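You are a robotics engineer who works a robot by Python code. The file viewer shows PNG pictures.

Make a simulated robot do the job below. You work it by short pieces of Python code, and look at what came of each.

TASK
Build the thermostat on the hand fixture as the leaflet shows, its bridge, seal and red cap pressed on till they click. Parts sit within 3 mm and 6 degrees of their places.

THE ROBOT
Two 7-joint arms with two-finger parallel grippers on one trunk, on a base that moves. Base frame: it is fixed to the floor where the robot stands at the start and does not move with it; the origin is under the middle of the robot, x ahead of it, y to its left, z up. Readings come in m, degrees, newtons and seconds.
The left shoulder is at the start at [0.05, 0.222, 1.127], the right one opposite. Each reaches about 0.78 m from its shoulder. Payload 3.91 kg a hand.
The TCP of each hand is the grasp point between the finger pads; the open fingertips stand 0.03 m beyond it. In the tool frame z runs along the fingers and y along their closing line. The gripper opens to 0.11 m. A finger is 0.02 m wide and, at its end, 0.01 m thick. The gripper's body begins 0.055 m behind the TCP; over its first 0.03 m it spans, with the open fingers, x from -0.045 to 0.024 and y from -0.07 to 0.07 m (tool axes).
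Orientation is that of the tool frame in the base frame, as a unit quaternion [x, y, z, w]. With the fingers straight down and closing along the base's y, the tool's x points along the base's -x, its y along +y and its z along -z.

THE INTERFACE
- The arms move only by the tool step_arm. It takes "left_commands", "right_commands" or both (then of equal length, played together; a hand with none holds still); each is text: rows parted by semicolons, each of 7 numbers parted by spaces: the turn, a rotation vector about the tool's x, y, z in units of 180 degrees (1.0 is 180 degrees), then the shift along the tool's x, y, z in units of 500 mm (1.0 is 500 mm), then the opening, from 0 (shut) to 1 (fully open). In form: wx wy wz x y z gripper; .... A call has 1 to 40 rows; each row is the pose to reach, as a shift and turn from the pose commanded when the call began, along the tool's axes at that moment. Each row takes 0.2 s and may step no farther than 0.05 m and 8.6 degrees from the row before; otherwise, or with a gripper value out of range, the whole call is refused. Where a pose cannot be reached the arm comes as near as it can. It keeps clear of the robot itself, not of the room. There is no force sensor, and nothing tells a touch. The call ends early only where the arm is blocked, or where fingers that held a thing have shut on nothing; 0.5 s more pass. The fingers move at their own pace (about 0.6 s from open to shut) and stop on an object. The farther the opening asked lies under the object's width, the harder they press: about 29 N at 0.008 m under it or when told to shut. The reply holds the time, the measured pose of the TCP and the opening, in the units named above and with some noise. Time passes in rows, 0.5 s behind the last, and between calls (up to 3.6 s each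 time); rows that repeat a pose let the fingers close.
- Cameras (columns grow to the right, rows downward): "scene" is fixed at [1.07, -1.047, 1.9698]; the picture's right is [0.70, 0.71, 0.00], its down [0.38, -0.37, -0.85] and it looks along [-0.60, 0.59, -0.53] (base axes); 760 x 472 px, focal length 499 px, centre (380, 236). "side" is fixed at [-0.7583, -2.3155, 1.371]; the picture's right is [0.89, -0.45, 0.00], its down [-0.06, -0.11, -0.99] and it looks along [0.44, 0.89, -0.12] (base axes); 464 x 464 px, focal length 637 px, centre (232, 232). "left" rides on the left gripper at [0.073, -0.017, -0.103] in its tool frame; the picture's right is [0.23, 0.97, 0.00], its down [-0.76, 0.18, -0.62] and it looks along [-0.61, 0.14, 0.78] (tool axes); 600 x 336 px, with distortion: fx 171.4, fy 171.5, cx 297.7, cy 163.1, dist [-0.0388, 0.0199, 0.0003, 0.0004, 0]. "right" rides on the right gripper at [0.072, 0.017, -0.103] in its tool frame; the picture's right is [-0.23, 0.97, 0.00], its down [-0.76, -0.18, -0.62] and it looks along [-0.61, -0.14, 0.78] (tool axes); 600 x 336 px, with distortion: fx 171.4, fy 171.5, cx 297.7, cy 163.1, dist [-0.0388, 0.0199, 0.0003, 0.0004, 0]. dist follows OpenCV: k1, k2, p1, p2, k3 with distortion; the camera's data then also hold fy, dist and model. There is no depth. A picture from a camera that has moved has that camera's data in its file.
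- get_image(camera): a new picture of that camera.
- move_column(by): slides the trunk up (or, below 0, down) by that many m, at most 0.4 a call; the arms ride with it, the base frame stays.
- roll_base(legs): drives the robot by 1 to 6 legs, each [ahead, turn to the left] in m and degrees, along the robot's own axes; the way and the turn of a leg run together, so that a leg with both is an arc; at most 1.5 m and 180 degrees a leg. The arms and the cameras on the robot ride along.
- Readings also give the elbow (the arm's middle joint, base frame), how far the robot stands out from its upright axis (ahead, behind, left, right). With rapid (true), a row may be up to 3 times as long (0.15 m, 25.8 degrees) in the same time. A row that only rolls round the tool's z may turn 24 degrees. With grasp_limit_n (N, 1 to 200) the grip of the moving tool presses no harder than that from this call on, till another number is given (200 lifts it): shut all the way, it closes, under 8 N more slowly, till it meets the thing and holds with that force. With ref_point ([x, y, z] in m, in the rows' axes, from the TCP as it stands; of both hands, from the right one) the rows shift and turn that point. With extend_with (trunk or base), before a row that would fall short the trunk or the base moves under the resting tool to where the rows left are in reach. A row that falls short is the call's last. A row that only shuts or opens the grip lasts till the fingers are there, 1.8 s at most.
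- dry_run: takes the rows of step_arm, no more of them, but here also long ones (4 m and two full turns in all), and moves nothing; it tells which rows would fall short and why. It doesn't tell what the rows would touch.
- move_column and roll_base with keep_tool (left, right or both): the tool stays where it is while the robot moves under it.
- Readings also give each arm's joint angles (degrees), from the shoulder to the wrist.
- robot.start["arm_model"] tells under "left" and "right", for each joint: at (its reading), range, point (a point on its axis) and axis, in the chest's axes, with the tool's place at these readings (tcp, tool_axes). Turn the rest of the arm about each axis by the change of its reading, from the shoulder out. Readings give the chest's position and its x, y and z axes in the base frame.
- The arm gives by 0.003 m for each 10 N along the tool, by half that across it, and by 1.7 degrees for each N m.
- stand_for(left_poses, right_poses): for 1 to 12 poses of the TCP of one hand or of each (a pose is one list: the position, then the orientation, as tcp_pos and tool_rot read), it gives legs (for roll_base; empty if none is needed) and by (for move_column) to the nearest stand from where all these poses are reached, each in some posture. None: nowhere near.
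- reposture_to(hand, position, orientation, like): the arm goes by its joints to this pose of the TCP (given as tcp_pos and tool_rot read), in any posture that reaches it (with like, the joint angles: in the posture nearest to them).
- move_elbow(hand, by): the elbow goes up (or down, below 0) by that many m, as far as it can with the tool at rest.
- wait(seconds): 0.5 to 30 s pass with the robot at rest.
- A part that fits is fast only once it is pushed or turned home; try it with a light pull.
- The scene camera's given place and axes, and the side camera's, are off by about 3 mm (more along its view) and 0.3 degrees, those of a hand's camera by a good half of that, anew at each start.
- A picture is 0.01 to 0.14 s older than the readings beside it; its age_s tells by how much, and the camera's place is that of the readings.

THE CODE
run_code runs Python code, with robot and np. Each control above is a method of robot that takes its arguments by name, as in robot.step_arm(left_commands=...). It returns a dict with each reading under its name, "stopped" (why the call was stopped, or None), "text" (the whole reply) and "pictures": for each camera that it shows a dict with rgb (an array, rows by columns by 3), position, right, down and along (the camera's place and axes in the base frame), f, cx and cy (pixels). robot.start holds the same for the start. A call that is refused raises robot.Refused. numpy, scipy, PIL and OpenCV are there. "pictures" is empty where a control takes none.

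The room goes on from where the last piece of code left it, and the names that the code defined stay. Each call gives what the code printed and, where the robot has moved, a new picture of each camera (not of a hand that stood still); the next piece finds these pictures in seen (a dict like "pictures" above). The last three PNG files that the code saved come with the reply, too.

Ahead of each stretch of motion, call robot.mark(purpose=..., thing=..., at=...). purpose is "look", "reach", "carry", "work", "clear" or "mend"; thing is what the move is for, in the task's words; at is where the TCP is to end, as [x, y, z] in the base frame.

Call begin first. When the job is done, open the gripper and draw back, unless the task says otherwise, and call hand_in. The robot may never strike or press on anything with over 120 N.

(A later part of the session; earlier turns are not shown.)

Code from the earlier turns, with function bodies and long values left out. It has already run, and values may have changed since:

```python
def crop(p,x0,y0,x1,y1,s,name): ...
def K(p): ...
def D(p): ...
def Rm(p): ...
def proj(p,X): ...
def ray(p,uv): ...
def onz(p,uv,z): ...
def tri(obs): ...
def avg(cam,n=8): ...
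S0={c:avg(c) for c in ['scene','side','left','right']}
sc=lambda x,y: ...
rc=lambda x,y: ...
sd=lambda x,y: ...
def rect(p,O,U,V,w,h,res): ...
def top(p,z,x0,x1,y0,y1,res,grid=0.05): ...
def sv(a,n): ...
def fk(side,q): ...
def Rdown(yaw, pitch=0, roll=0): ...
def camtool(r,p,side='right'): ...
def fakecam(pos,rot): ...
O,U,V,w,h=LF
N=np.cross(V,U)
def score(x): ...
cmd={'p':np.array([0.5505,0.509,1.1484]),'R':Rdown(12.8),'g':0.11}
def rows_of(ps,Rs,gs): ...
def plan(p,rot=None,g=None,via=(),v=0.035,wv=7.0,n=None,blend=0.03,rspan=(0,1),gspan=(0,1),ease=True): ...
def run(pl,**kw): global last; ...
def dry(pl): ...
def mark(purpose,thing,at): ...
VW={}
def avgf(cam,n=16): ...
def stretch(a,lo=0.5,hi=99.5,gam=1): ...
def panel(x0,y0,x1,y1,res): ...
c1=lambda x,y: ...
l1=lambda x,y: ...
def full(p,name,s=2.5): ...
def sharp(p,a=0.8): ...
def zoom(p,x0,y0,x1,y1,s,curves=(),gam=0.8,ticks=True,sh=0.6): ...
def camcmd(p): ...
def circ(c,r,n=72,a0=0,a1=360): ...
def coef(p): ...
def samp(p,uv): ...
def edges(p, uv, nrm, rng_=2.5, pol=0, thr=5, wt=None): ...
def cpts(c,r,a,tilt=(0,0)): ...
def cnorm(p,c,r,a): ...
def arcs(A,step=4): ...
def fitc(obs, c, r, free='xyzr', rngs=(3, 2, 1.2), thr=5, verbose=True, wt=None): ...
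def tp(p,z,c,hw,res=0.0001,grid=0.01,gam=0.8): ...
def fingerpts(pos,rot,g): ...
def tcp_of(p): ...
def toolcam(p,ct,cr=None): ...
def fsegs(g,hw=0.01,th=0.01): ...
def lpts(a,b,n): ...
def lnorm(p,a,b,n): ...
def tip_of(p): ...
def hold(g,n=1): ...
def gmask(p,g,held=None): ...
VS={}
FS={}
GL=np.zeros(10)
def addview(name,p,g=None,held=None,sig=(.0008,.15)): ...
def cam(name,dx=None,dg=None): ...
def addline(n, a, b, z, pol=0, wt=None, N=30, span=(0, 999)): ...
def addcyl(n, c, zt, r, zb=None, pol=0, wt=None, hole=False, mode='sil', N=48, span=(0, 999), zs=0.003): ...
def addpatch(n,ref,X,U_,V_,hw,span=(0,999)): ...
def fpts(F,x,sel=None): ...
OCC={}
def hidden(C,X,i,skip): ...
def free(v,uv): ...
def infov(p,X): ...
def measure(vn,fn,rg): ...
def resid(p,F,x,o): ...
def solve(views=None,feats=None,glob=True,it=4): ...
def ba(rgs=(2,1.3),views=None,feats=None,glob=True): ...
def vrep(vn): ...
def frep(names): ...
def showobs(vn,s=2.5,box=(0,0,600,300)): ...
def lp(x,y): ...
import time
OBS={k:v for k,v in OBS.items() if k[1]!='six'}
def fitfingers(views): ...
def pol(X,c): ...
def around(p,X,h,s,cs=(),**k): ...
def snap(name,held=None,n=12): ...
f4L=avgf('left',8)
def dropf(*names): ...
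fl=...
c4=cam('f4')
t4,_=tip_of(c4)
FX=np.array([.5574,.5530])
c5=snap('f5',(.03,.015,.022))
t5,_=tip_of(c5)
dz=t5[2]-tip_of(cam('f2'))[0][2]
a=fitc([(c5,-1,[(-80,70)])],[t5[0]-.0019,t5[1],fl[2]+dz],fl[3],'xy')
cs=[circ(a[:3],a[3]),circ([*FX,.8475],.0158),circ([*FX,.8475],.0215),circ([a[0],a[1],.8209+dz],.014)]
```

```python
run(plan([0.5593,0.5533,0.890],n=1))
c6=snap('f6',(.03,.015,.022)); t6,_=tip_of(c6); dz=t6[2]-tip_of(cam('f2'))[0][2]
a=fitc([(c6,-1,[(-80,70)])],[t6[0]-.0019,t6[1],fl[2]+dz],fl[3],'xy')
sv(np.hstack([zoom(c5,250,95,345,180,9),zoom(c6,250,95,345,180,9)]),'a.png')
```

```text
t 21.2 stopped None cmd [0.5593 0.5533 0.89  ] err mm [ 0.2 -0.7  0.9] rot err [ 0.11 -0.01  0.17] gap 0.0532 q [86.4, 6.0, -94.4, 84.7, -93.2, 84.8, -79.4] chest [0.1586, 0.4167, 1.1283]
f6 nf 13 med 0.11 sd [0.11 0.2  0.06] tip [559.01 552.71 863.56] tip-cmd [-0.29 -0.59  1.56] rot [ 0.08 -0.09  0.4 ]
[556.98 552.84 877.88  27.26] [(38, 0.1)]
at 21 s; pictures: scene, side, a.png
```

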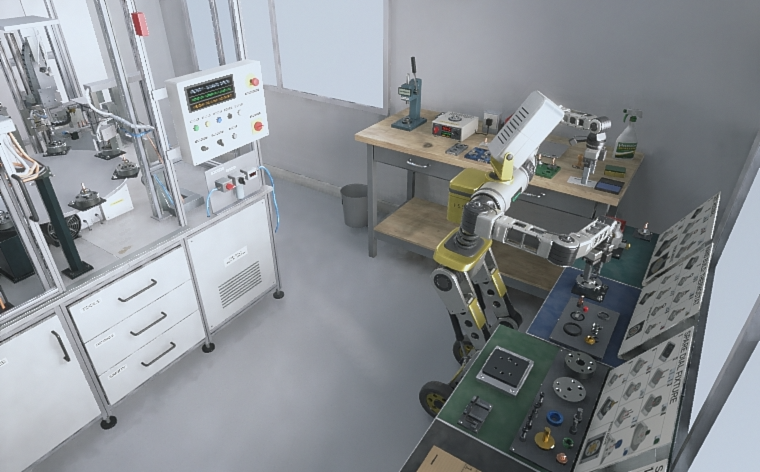

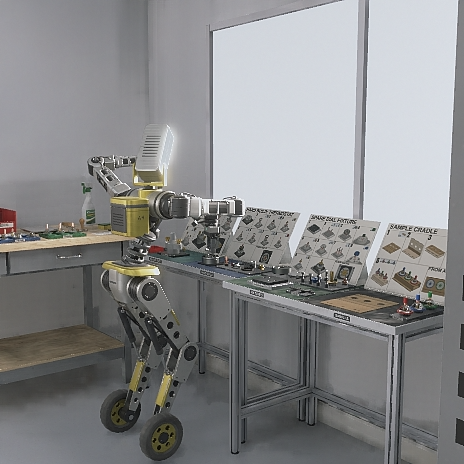

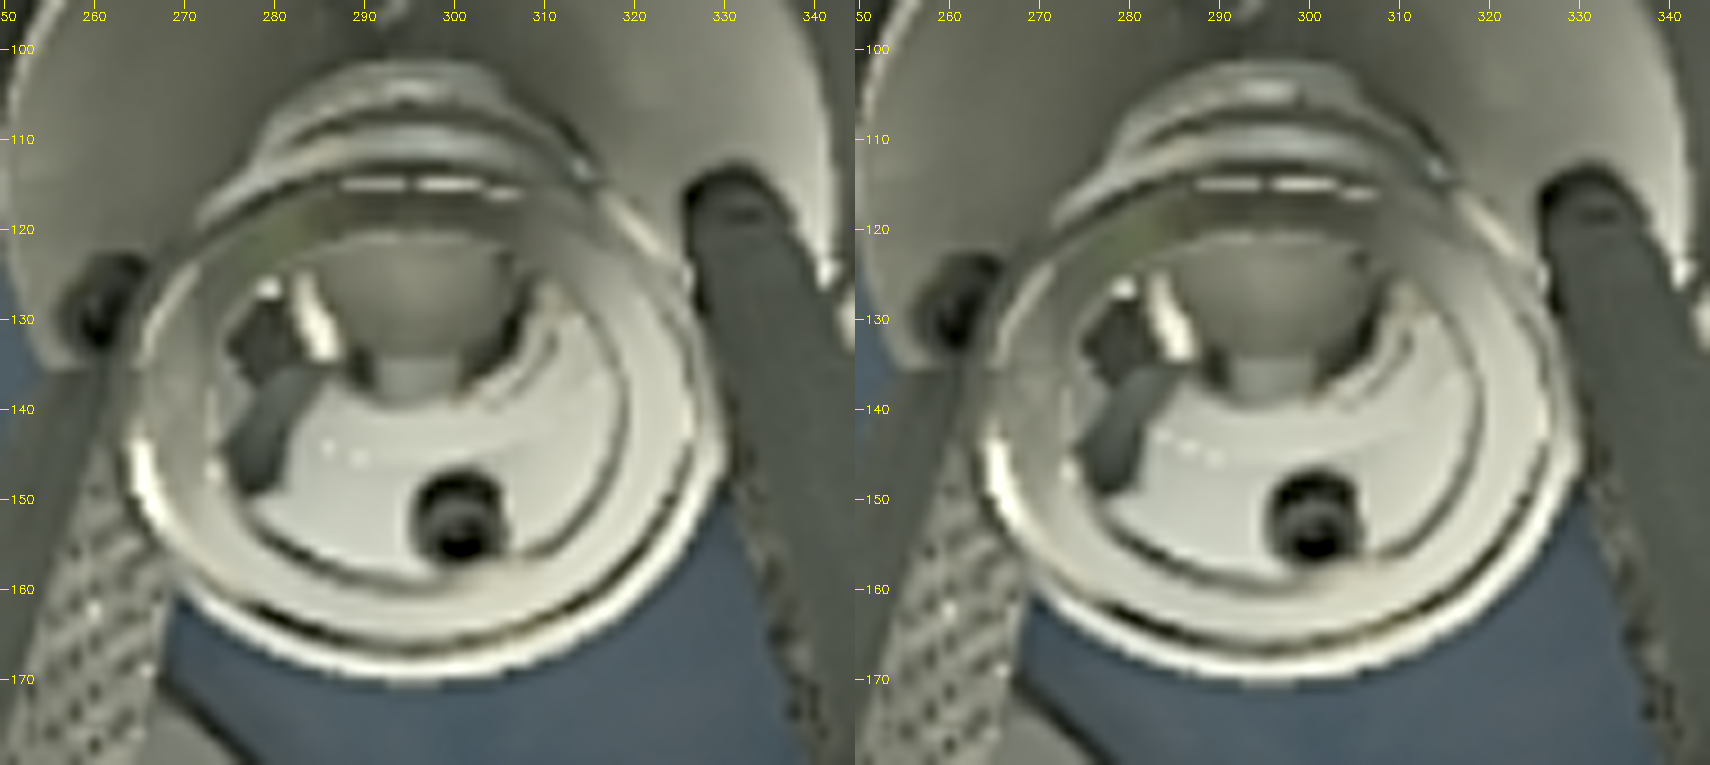

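```python
X,e=tri([(cam('f0'),(219,128)),(cam('f1'),(189.8,153.5)),(cam('s1'),c1(450,648))]); print(X,e)
sp=fitc([(cam('f0'),-1,[(-120,40)]),(cam('f1'),-1,[(-120,40)]),(cam('f2'),-1,[(-120,40)]),(cam('f3'),-1,[(-120,20)])],X,.0105)
cs=[circ(sp[:3],sp[3],36),circ([*sp[:2],.808],sp[3],36)]; Xm=sp[:3]-[0,0,.015]
sv(np.vstack([np.hstack([around(cam(v),Xm,25,10,cs) for v in['f0','f1','f3']]),np.hstack([around(p,Xm,25,10,cs) for p in[cam('s0'),cam('s1'),VW['f0L']]])]),'a.png')
```

```text
[0.6854 0.3397 0.839 ] [ 0.0428 -0.1724 -0.0505 -0.0878  0.0337  0.6371]
[688.25 337.47 837.2   10.76] [(40, 0.11), (40, 0.19), (40, 0.15), (12, 0.11)]
at 21 s; pictures: a.png
```

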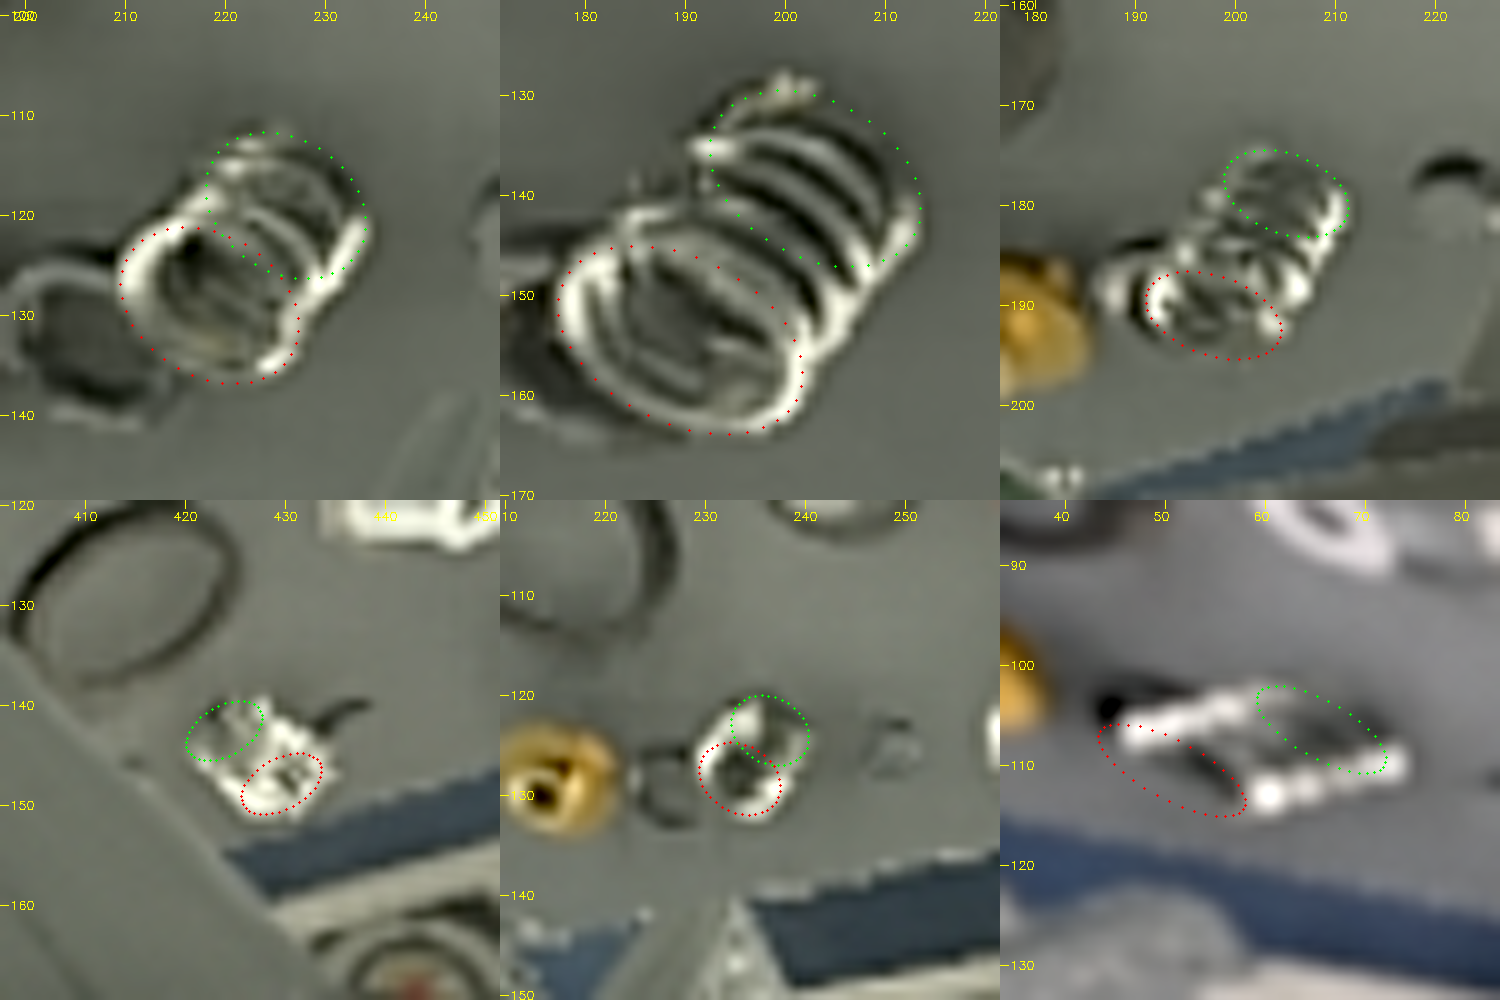

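```python
def cat(*pls): return [sum((list(p[i]) for p in pls),[]) for i in range(3)]
def chain(*fs):
    keep=dict(cmd); out=[]
    for f in fs:
        pl=f(); out.append(pl); cmd['p'],cmd['R'],cmd['g']=np.array(pl[0][-1]),pl[1][-1],pl[2][-1]
    cmd.update(keep); return cat(*out)
mark('clear','thermostat frame',[0.5591,0.5532,0.918])
run(chain(lambda:plan([0.5591,0.5532,0.8913],n=1),lambda:hold(0.068),lambda:plan([0.5591,0.5532,0.918],v=0.018)))
OCC['asm']=(*FX,.028,.868,.879,(len(VS),999))
c7=snap('f7')
a=fitc([(c7,-1,[(-90,80)])],[*FX,.8779],fl[3],'xy')
sv(zoom(c7,235,75,360,185,10,[circ(a[:3],a[3])]),'a.png')
mark('reach','spring',[0.688,0.338,0.862])
run(plan([0.6875,0.3388,0.885],Rdown(5),0.04,via=[[0.575,0.527,0.925],[0.6875,0.3388,0.915]],v=0.035,blend=0.025))
cs0=snap('sp0')
sp=fitc([(cam('f0'),-1,[(-120,40)]),(cam('f1'),-1,[(-120,40)]),(cs0,-1,[(-100,80)]),(cam('f3'),-1,[(-120,20)])],sp[:3],.0105)
sv(zoom(cs0,200,80,380,180,8,[circ(sp[:3],sp[3],36),circ([*sp[:2],.808],sp[3],36)]),'b.png')
```

```text
t 22.7 stopped None cmd [0.5591 0.5532 0.918 ] err mm [-0.8  0.9  0.3] rot err [ 0.22 -0.13  0.28] gap 0.0686 q [90.9, 6.1, -93.8, 85.3, -88.8, 86.2, -79.3] chest [0.1571, 0.4166, 1.1229]
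f7 nf 14 med 0.11 sd [0.13 0.25 0.07] tip [559.37 553.39 891.08] tip-cmd [0.27 0.19 1.08] rot [ 0.12 -0.05  0.41]
[557.07 552.81 877.9   27.26] [(33, 0.1)]
t 25.3 stopped None cmd [0.6875 0.3388 0.885 ] err mm [-0.6  1.5 -0.7] rot err [ 0.23 -0.1  -0.07] gap 0.0403 q [87.1, 38.9, -94.8, 86.8, -91.9, 83.1, -123.9] chest [0.157, 0.4166, 1.1229]
sp0 nf 10 med 0.20 sd [0.12 0.17 0.06] tip [688.12 337.65 857.46] tip-cmd [ 0.62 -1.15  0.46] rot [ 0.24 -0.23  0.09]
numpy/_core/fromnumeric.py:3860: RuntimeWarning: Mean of empty slice.
  return _methods._mean(a, axis=axis, dtype=dtype,
numpy/_core/_methods.py:144: RuntimeWarning: invalid value encountered in scalar divide
  ret = ret.dtype.type(ret / rcount)
[688.23 337.44 837.24  10.74] [(40, 0.11), (40, 0.19), (0, nan), (12, 0.08)]
at 25 s; pictures: scene, right, side, a.png, b.png
```

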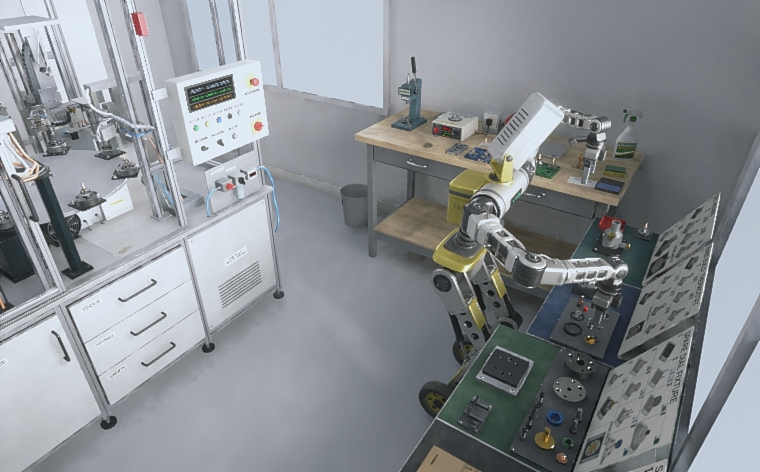

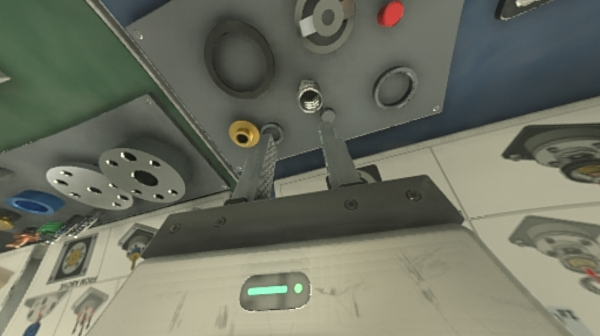

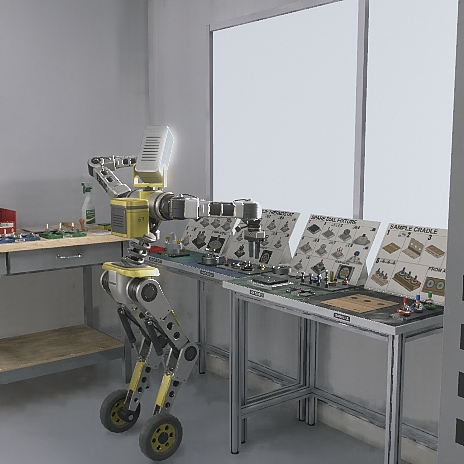

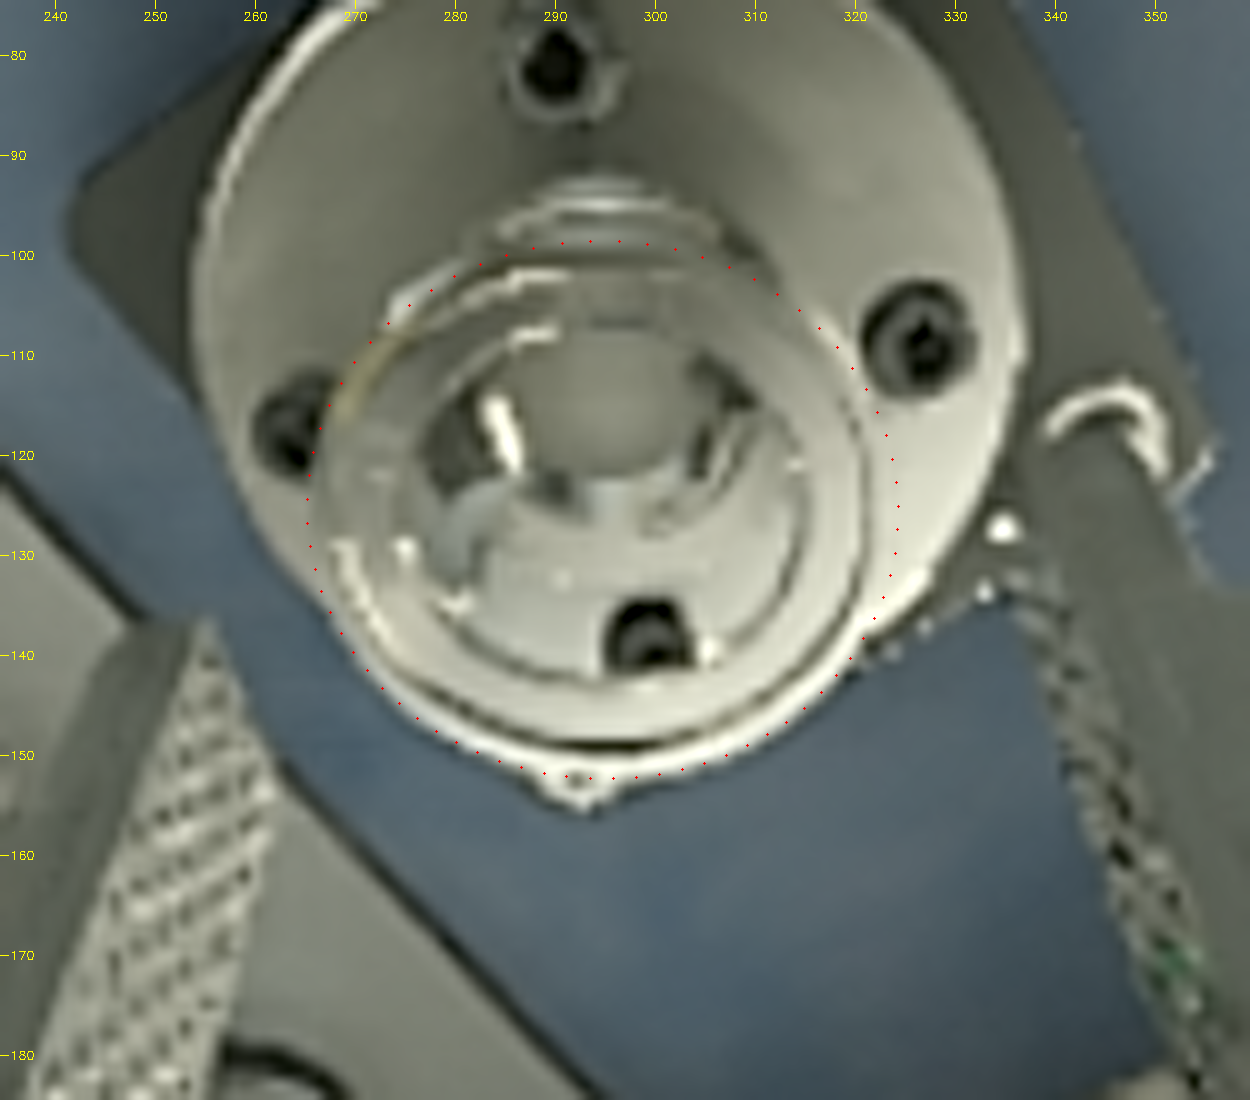

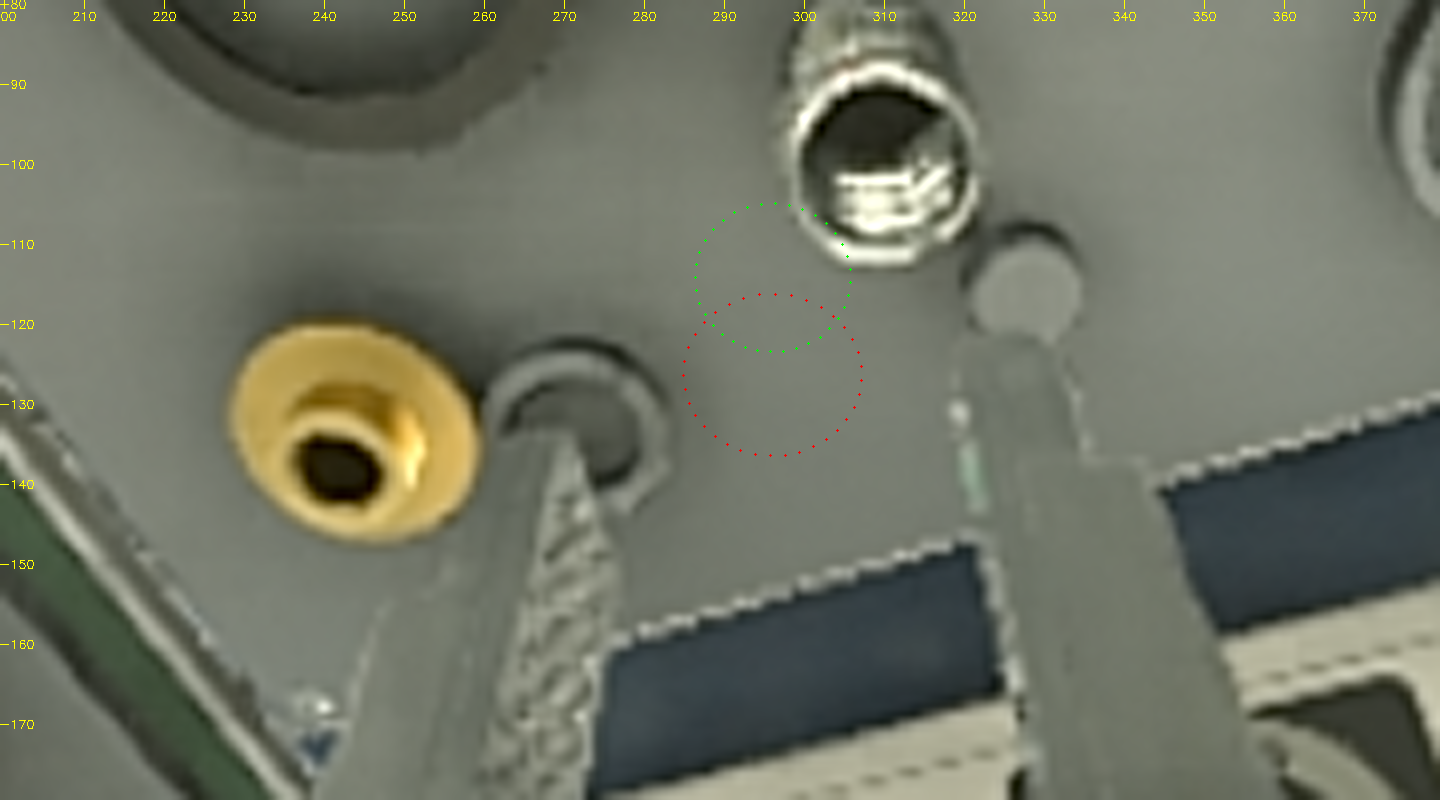

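```python
X=onz(cs0,(310,100),.8375); print(X)
sp2=fitc([(cs0,-1,None)],X,.0107,'xyr')
cs=[circ(sp2[:3],sp2[3],36),circ([*sp2[:2],.808],sp2[3],36)]; Xm=sp2[:3]-[0,0,.015]
L=avgf('left',8); Sc=avgf('scene',8)
sv(np.hstack([around(cs0,Xm,25,11,cs),around(L,Xm,25,11,cs),around(Sc,Xm,25,11,cs)]),'a.png')
sv(showobs('sp0'),'b.png')
sv(np.hstack([zoom(S0['scene'],545,270,630,365,9),zoom(Sc,545,270,630,365,9)]),'c.png')
frep(['cap','sealo','seali','valve'])
```

```text
[0.6643 0.3532 0.8375]
[664.9  353.02 837.5   10.81] [(86, 0.19)]
cap [615.05 420.46 820.21   6.45  10.09] sd [0.87 0.95 1.12 0.08 0.96] 7 [('s0', 0.34), ('s1', 0.24), ('f0', 0.23), ('f1', 0.17), ('f2', 0.19), ('f3', 0.22), ('sp0', 0.6)]
sealo [631.06 295.07 817.21  30.08   8.67] sd [0.97 1.05 1.04 0.13 0.29] 11 [('f2', 0.09), ('f3', 0.1), ('f4', 0.11), ('f5', 0.15), ('f6', 0.12), ('f7', 0.11), ('sp0', 0.2)]
seali [631.42 293.9  816.46  24.35   5.2 ] sd [0.97 1.07 1.06 0.22 0.47] 11 [('f2', 0.15), ('f3', 0.11), ('f4', 0.29), ('f5', 0.5), ('f6', 0.52), ('f7', 0.21), ('sp0', 0.5)]
valve [697.26 277.66 820.58  16.45   1.  ] sd [1.06 1.18 1.17 0.14 0.35] 6 [('s1', 0.21), ('f0', 0.11), ('f1', 0.1), ('f2', 0.1), ('f3', 0.11), ('sp0', 0.2)]
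at 25 s; pictures: a.png, b.png, c.png
```

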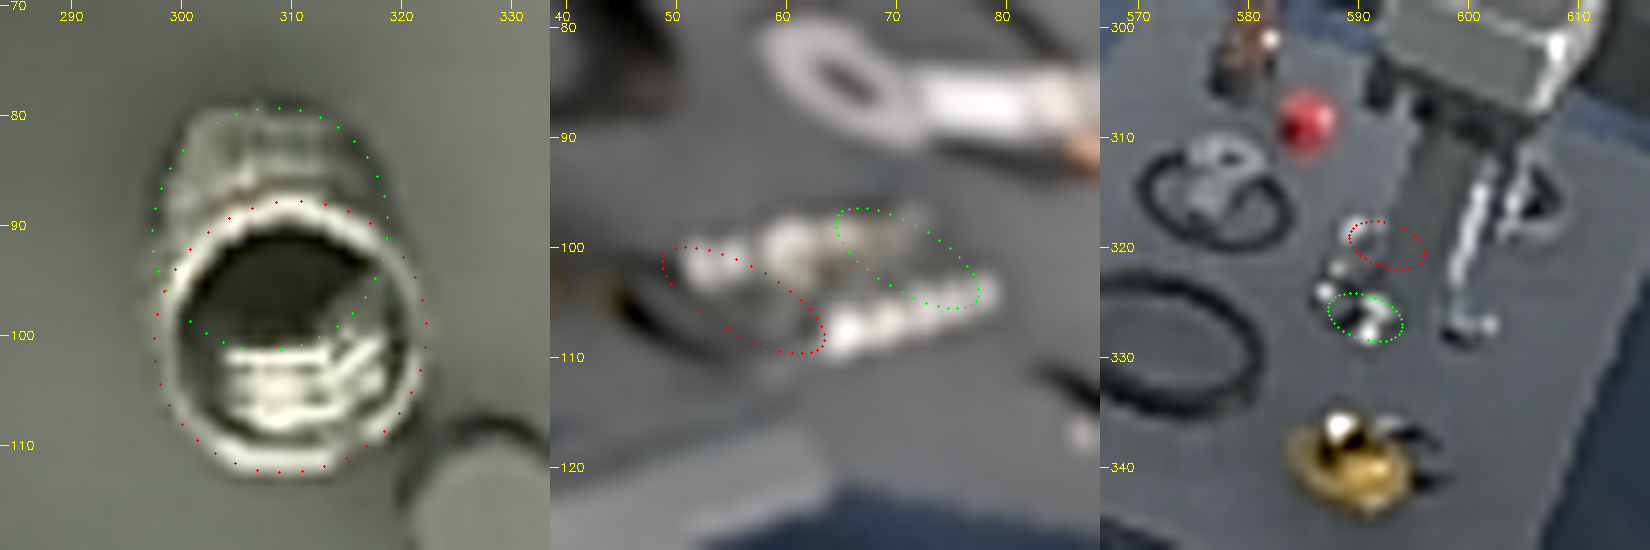

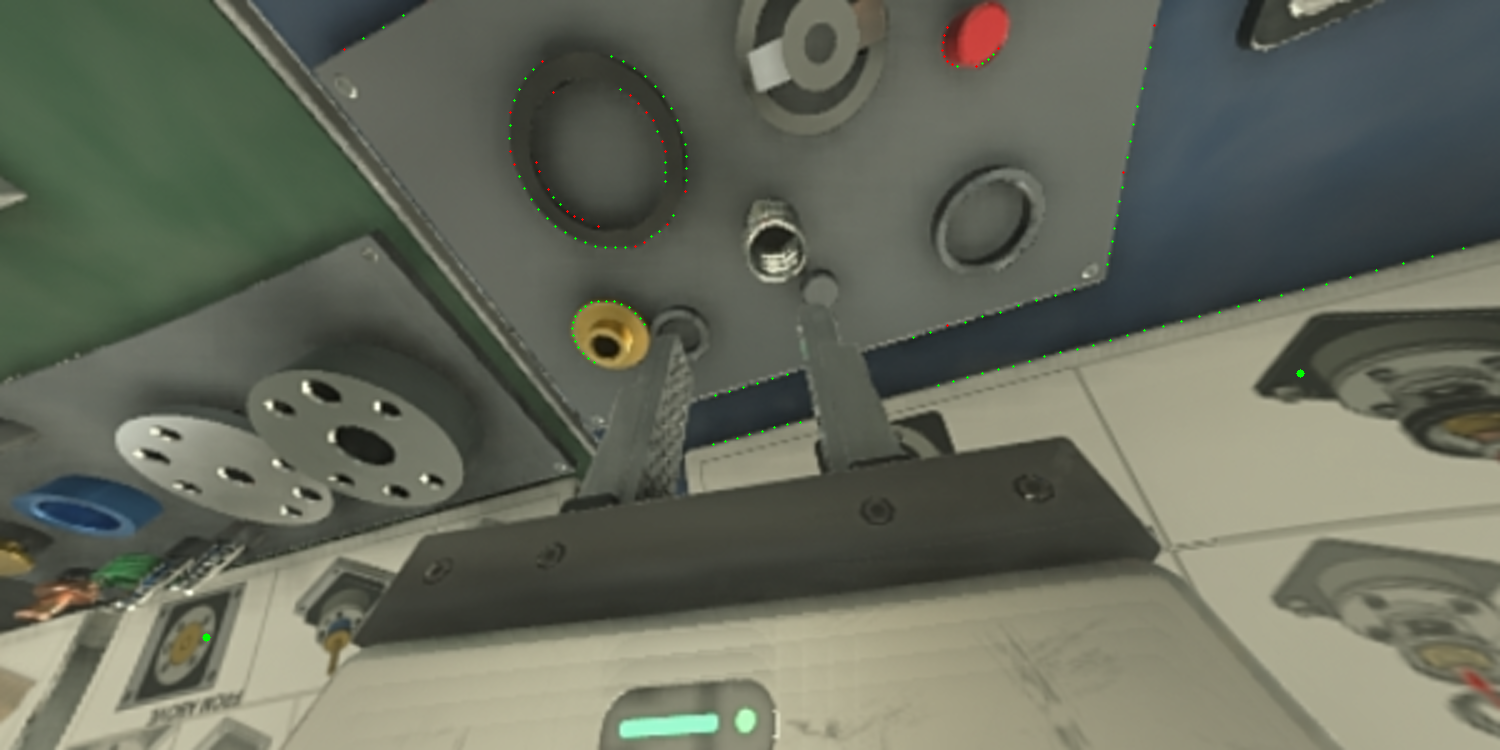

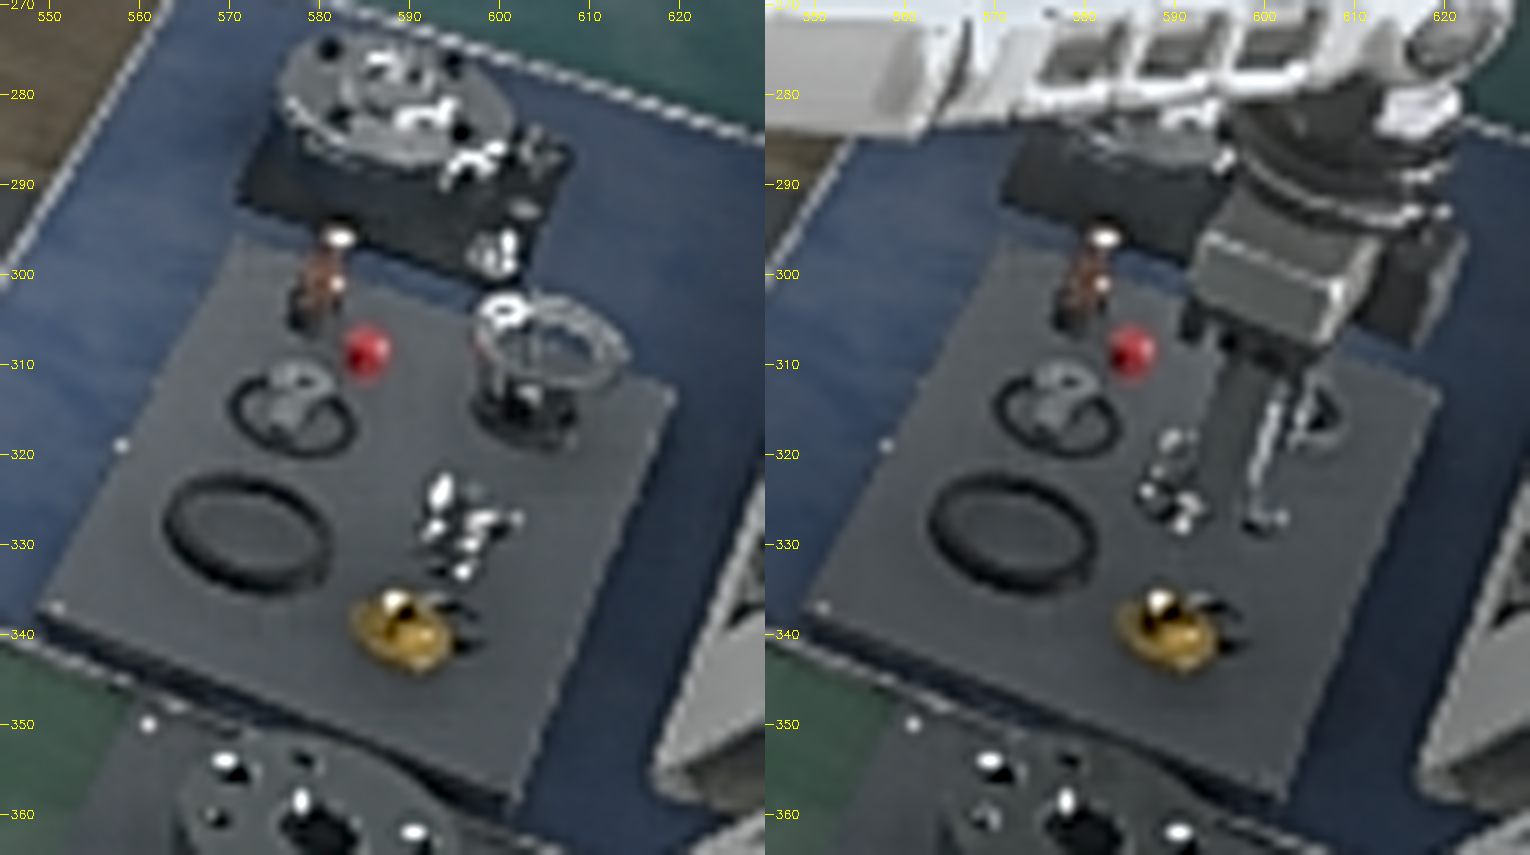

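```python
X,e=tri([(cam('f0'),(93.3,160.3)),(cs0,(145.3,177.5)),(cam('f3'),(121.3,219.2))]); print(X,e)
addcyl('gh',X,X[2],.0125,pol=1,mode='top',N=32); addcyl('gd',X,X[2],.044,pol=-1,mode='top',N=64)
X=onz(cs0,(396,88),.813); print(X); addcyl('hold',X,.813,.0195,pol=-1,mode='top',span=(6,999))
X=onz(cs0,(327.7,115.5),.816); print(X); addcyl('peg',X,.816,.007,pol=-1,mode='top',N=24)
for i,(x,y,hw) in enumerate([(562,140,.015),(570,165,.018),(575,240,.02),(137,240,.025),(85,243,.015),(62,275,.015)]):
    d=ray(cs0,(x,y)); X=cs0['position']+d*((FS['lf6']['x']-cs0['position'])@N)/(d@N); addpatch('lfb%d'%i,'sp0',X,U,V,hw)
dropf('seali')
t0=time.time(); ba((3,2,1.3)); print(time.time()-t0,GL*1000)
for v in VS: vrep(v)
frep([f for f in FS if f[:2] in('di','ca','se','va','tr','gh','gd','ho','pe')])
cs0=cam('sp0')
sp=fitc([(cam('f0'),-1,[(-120,40)]),(cam('f1'),-1,[(-120,40)]),(cam('f3'),-1,[(-120,20)])],sp[:3],.0105)
sp2=fitc([(cs0,-1,None)],sp2[:3],.0107,'xyr')
sv(showobs('sp0'),'b.png')
```

```text
[0.7275 0.1466 0.8393] [ 0.1068 -0.1948  0.0151  0.255  -0.1802 -0.12  ]
[0.6725 0.4388 0.813 ]
[0.6906 0.3708 0.816 ]
4.850917100906372 [-0.1298 -1.0347  0.0936  0.0116 -0.6274  2.9107 -0.4201 -0.2858 -0.527   0.5061]
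s0 nf 24 med 0.21 sd [0.95 1.01 1.  ] tip [ 404.34    0.94 1121.82] 
s1 nf 41 med 0.20 sd [0.53 0.61 0.48] tip [ 550.02  508.17 1121.71] tip-cmd [-0.48 -0.83  1.31] rot [ 0.06 -0.16  0.2 ]
leaf nf 25 med 0.03 sd [0.53 0.55 0.57] tip [ 737.96  565.62 1005.17] tip-cmd [ 0.15 -0.14 -0.11] rot [ 0.04 -0.13  0.03]
f0 nf 26 med 0.10 sd [0.3  0.33 0.27] tip [668.   434.62 897.45] tip-cmd [-0.   -1.38  0.45] rot [ 0.18 -0.2   0.05]
f1 nf 16 med 0.17 sd [0.3  0.32 0.3 ] tip [675.07 436.63 834.1 ] tip-cmd [ 0.07 -1.37  0.1 ] rot [ 0.13 -0.06  0.03]
f2 nf 17 med 0.12 sd [0.3  0.32 0.3 ] tip [675.03 436.63 834.1 ] tip-cmd [ 0.03 -1.37  0.1 ] rot [ 0.08 -0.06  0.04]
f3 nf 23 med 0.19 sd [0.28 0.32 0.26] tip [588.09 526.45 897.84] tip-cmd [ 0.09 -0.55  0.84] rot [0.12 0.02 0.16]
f4 nf 14 med 0.10 sd [0.33 0.36 0.29] tip [558.83 552.72 877.25] tip-cmd [ 0.03 -0.58  0.25] rot [ 0.09 -0.04  0.33]
f5 nf 13 med 0.11 sd [0.33 0.35 0.29] tip [558.87 552.43 863.56] tip-cmd [-0.23 -0.77  0.06] rot [ 0.05 -0.05  0.37]
f6 nf 13 med 0.11 sd [0.33 0.35 0.29] tip [558.85 552.41 863.53] tip-cmd [-0.45 -0.89  1.53] rot [ 0.05 -0.07  0.38]
f7 nf 16 med 0.10 sd [0.33 0.37 0.29] tip [559.21 553.11 891.  ] tip-cmd [ 0.11 -0.09  1.  ] rot [ 0.1  -0.03  0.39]
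sp0 nf 19 med 0.11 sd [0.38 0.37 0.34] tip [687.84 337.4  857.33] tip-cmd [ 0.34 -1.4   0.33] rot [ 0.18 -0.19  0.  ]
trayF [  0.6    0.79 808.94] sd [0.78 0.91 0.94] 9 [('f0', 0.18), ('f3', 0.1), ('f4', 0.1), ('f5', 0.11), ('f6', 0.11), ('f7', 0.11), ('sp0', 0.12)]
trayL [ -1.26  -0.82 807.56] sd [0.82 0.87 0.89] 11 [('f2', 0.19), ('f3', 0.11), ('f4', 0.18), ('f5', 0.1), ('f6', 0.09), ('f7', 0.09), ('sp0', 0.15)]
trayB [ -3.88  -0.32 807.99] sd [1.16 1.02 1.36] 7 [('s0', 0.1), ('s1', 0.29), ('f0', 0.21), ('f1', 0.29), ('f2', 0.28), ('f3', 0.01), ('sp0', 0.19)]
cap [614.69 420.21 821.09   6.46  13.21] sd [0.77 0.85 0.96 0.07 0.63] 7 [('s0', 0.6), ('s1', 0.31), ('f0', 0.21), ('f1', 0.38), ('f2', 0.24), ('f3', 0.11), ('sp0', 0.28)]
sealo [630.68 294.74 817.36  30.13   8.54] sd [0.85 0.92 0.94 0.1  0.23] 11 [('f2', 0.11), ('f3', 0.1), ('f4', 0.1), ('f5', 0.11), ('f6', 0.11), ('f7', 0.09), ('sp0', 0.11)]
valve [696.71 277.47 820.88  16.5    0.95] sd [0.89 0.94 0.97 0.11 0.33] 6 [('s1', 0.2), ('f0', 0.1), ('f1', 0.11), ('f2', 0.1), ('f3', 0.15), ('sp0', 0.1)]
discsix [614.24 565.51 806.93] sd [0.74 0.97 1.13] 3 [('f0', 0.0), ('f1', 0.01), ('f2', 0.01)]
disch0 [524.18 560.57 846.01   3.24   0.  ] sd [0.76 0.85 0.94 0.05 3.  ] 7 [('s0', 0.3), ('s1', 0.35), ('f3', 0.2), ('f4', 0.18), ('f5', 0.13), ('f6', 0.21), ('f7', 0.15)]
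disch1 [550.91 520.06 846.03   4.27   0.  ] sd [0.77 0.87 1.   0.13 3.  ] 4 [('s0', 0.38), ('s1', 0.49), ('f3', 0.27), ('f7', 0.24)]
disch2 [566.23 587.13 843.55   4.32   0.  ] sd [0.77 0.85 1.01 0.11 3.  ] 5 [('s0', 0.55), ('s1', 0.71), ('f3', 0.32), ('f4', 0.6), ('f7', 0.18)]
disch3 [589.69 544.75 846.34   3.14   0.  ] sd [0.75 0.99 1.23 0.1  3.  ] 3 [('s0', 0.16), ('s1', 0.75), ('f0', 0.13)]
disc [557.11 552.53 837.34  45.65   0.  ] sd [0.74 0.84 0.88 0.09 3.  ] 10 [('f1', 0.4), ('f2', 0.44), ('f3', 0.12), ('f4', 0.22), ('f5', 0.2), ('f6', 0.2), ('f7', 0.22)]
gh [728.06 145.8  839.01  12.72   0.  ] sd [1.03 1.12 0.97 0.09 3.  ] 7 [('s0', 0.3), ('s1', 0.2), ('f0', 0.1), ('f1', 0.21), ('f2', 0.19), ('f3', 0.19), ('sp0', 0.19)]
gd [728.39 145.17 839.52  45.34   0.  ] sd [1.02 1.08 0.95 0.12 3.  ] 11 [('f2', 0.12), ('f3', 0.19), ('f4', 0.1), ('f5', 0.11), ('f6', 0.1), ('f7', 0.14), ('sp0', 0.11)]
hold [672.95 436.65 815.8   19.8    0.  ] sd [0.78 0.85 0.95 0.1  3.  ] 2 [('f7', 0.1), ('sp0', 0.12)]
peg [692.93 370.9  813.03   7.42   0.  ] sd [0.89 0.87 1.03 0.17 3.  ] 5 [('s1', 0.4), ('f0', 0.4), ('f1', 0.21), ('f2', 0.2), ('sp0', 0.19)]
[687.82 337.12 837.43  10.73] [(40, 0.11), (40, 0.19), (12, 0.09)]
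[664.6  352.74 837.5   10.8 ] [(86, 0.19)]
at 25 s; pictures: b.png
```

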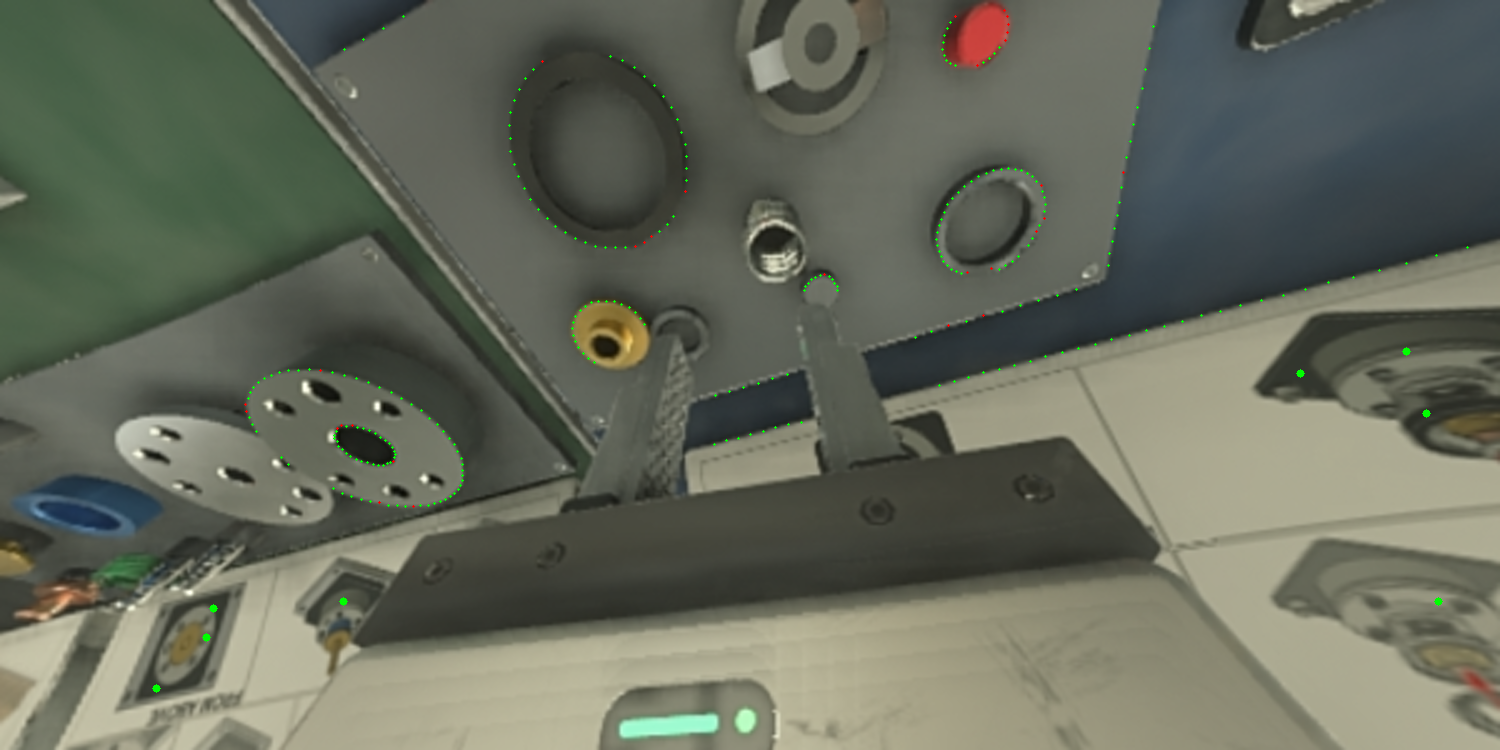

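```python
src=open('ba.py').read().replace("e,ok2,m=edges(p,uv,n,rg,F['pol']","e,ok2,m=edges(p,uv,n,min(rg,F.get('rg',9)),F['pol']"); open('ba.py','w').write(src); exec(src)
for i,c in[(1,(.5499,.5204)),(2,(.5648,.5855))]: addcyl('disch%d'%i,c,.846,.0032,pol=1,N=20,mode='top')
for i in range(4): FS['disch%d'%i]['rg']=1.3; FS['disch%d'%i]['span']=(2,999)
ba((1.3,1.3),[],['disch%d'%i for i in range(4)],False); frep(['disch%d'%i for i in range(4)])
tgt=[0.6644,0.3543,0.8615]; mark('reach','spring',tgt)
run(plan(tgt,g=0.034,via=[[0.6644,0.3543,0.880]],v=0.014,blend=0.009))
cs1=snap('sp1',(.011,.025,.056))
s_=fitc([(cs0,-1,None),(cs1,-1,None)],sp2[:3],.0107)
s1_=fitc([(cs1,-1,None)],sp2[:3],.0107,'xyr')
sv(zoom(cs1,240,95,360,170,11,[circ(s1_[:3],s1_[3],36),circ([*s1_[:2],.808],s1_[3],36)]),'b.png')
```

```text
disch0 [524.2  560.55 845.85   3.23   0.  ] sd [0.14 0.09 0.61 0.05 3.  ] 5 [('f3', 0.2), ('f4', 0.19), ('f5', 0.19), ('f6', 0.19), ('f7', 0.19)]
disch1 [548.46 521.14 852.02   3.22   0.  ] sd [0.6  0.38 2.43 0.19 3.  ] 2 [('f3', 0.12), ('f7', 0.05)]
disch2 [564.86 585.48 845.82   3.25   0.  ] sd [0.52 0.35 1.64 0.14 3.  ] 2 [('f3', 0.08), ('f7', 0.12)]
disch3 [589.66 545.57 844.95   3.17   0.  ] sd [0.17 4.06 6.89 0.16 3.  ] 1 [('f0', 0.11)]
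t 26.8 stopped None cmd [0.6644 0.3543 0.8615] err mm [-0.1  1.3 -0.6] rot err [ 0.24 -0.22 -0.07] gap 0.0345 q [84.7, 38.0, -95.9, 91.1, -94.4, 80.7, -118.5] chest [0.1571, 0.4166, 1.1229]
sp1 nf 16 med 0.18 sd [0.08 0.1  0.04] tip [664.63 353.26 833.55] tip-cmd [ 0.23 -1.04  0.05] rot [ 0.22 -0.22  0.01]
[668.57 353.19 826.2   11.67] [(86, 0.2), (87, 0.42)]
[662.08 354.59 837.5   10.97] [(87, 0.21)]
at 27 s; pictures: scene, right, side, b.png
```

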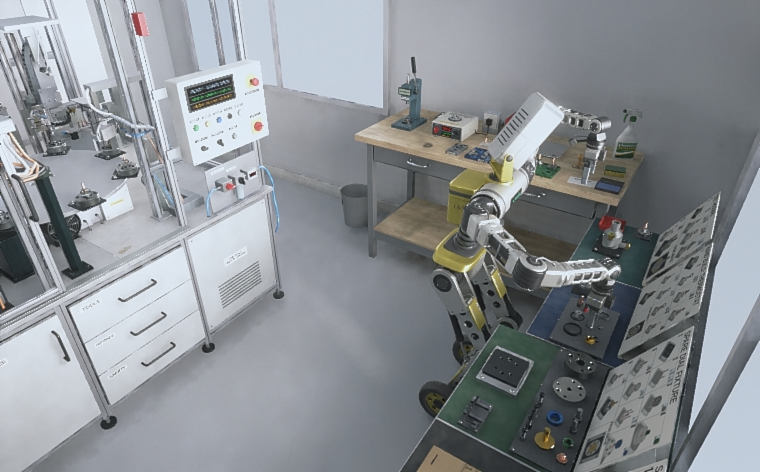

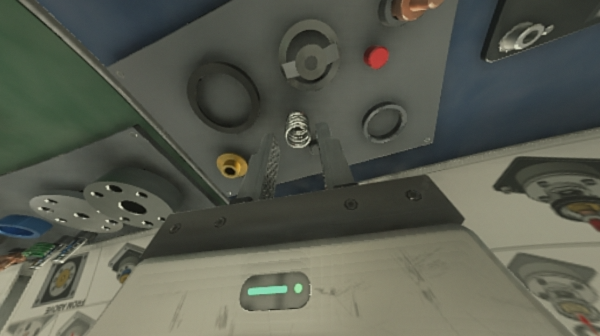

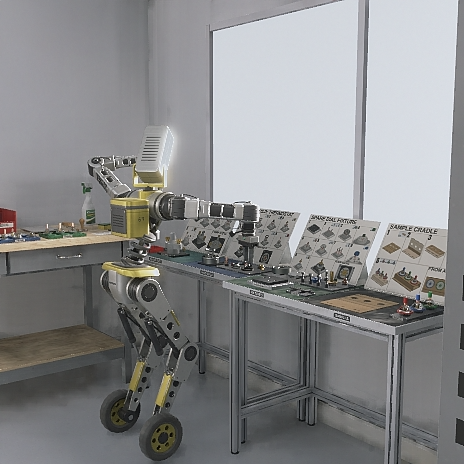

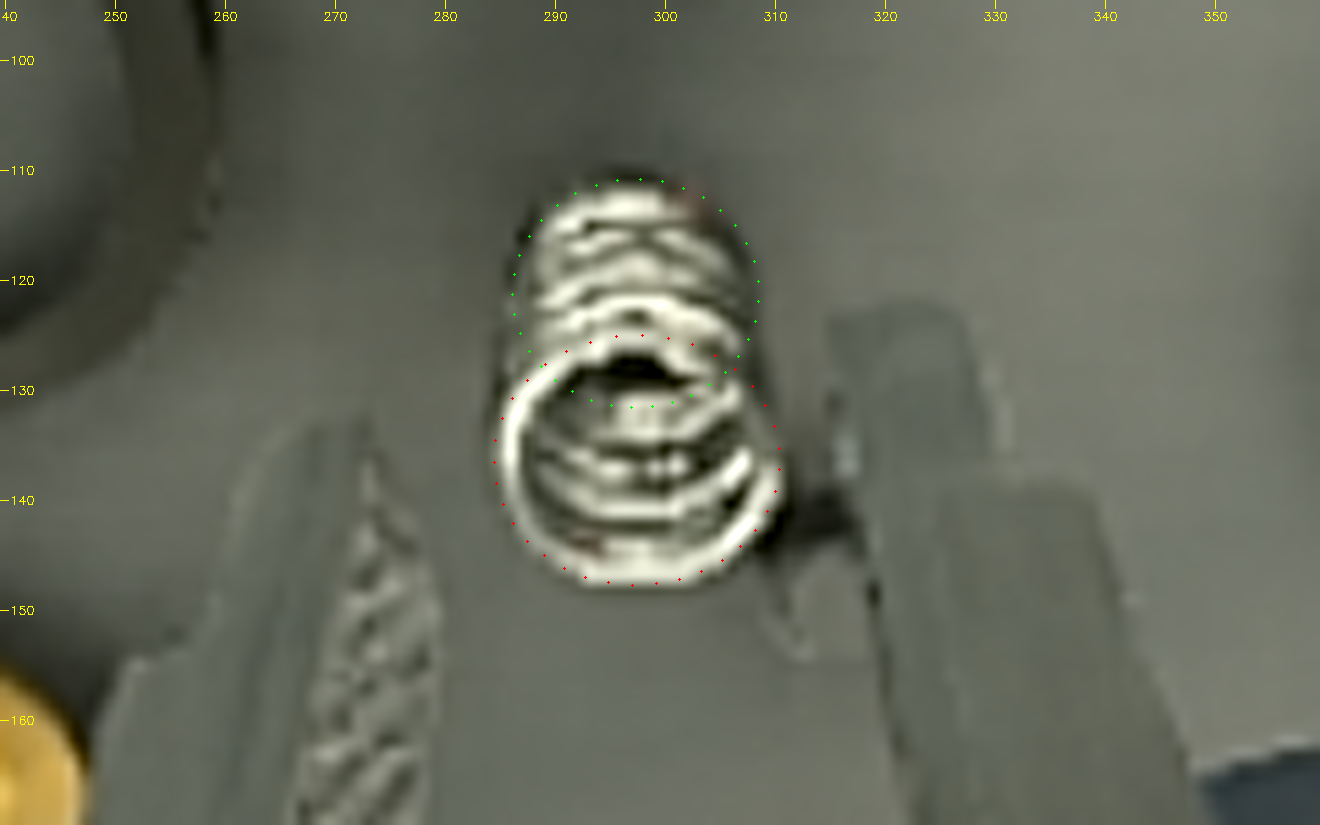

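```python
run(chain(lambda:plan([0.6618,0.3558,0.8615],g=0.028,n=2),lambda:hold(0.0)),grasp_limit_n=10)
cs2=snap('sp2',(.011,.025,.056))
s2_=fitc([(cs2,-1,None)],s1_[:3],.0107,'xyr')
sv(zoom(cs2,240,95,360,170,11,[circ(s2_[:3],s2_[3],36),circ([*s2_[:2],.808],s2_[3],36)]),'b.png')
```

```text
t 28.3 stopped None cmd [0.6618 0.3558 0.8615] err mm [-0.6  1.   0.5] rot err [ 0.24 -0.22 -0.07] gap 0.0218 q [84.7, 38.1, -95.9, 91.6, -94.6, 80.7, -118.0] chest [0.1571, 0.4166, 1.1229]
sp2 nf 16 med 0.19 sd [0.08 0.1  0.04] tip [662.42 354.11 833.65] tip-cmd [ 0.62 -1.69  0.15] rot [ 0.22 -0.23  0.03]
[662.25 353.93 837.5   10.82] [(89, 0.24)]
at 28 s; pictures: scene, right, side, b.png
```

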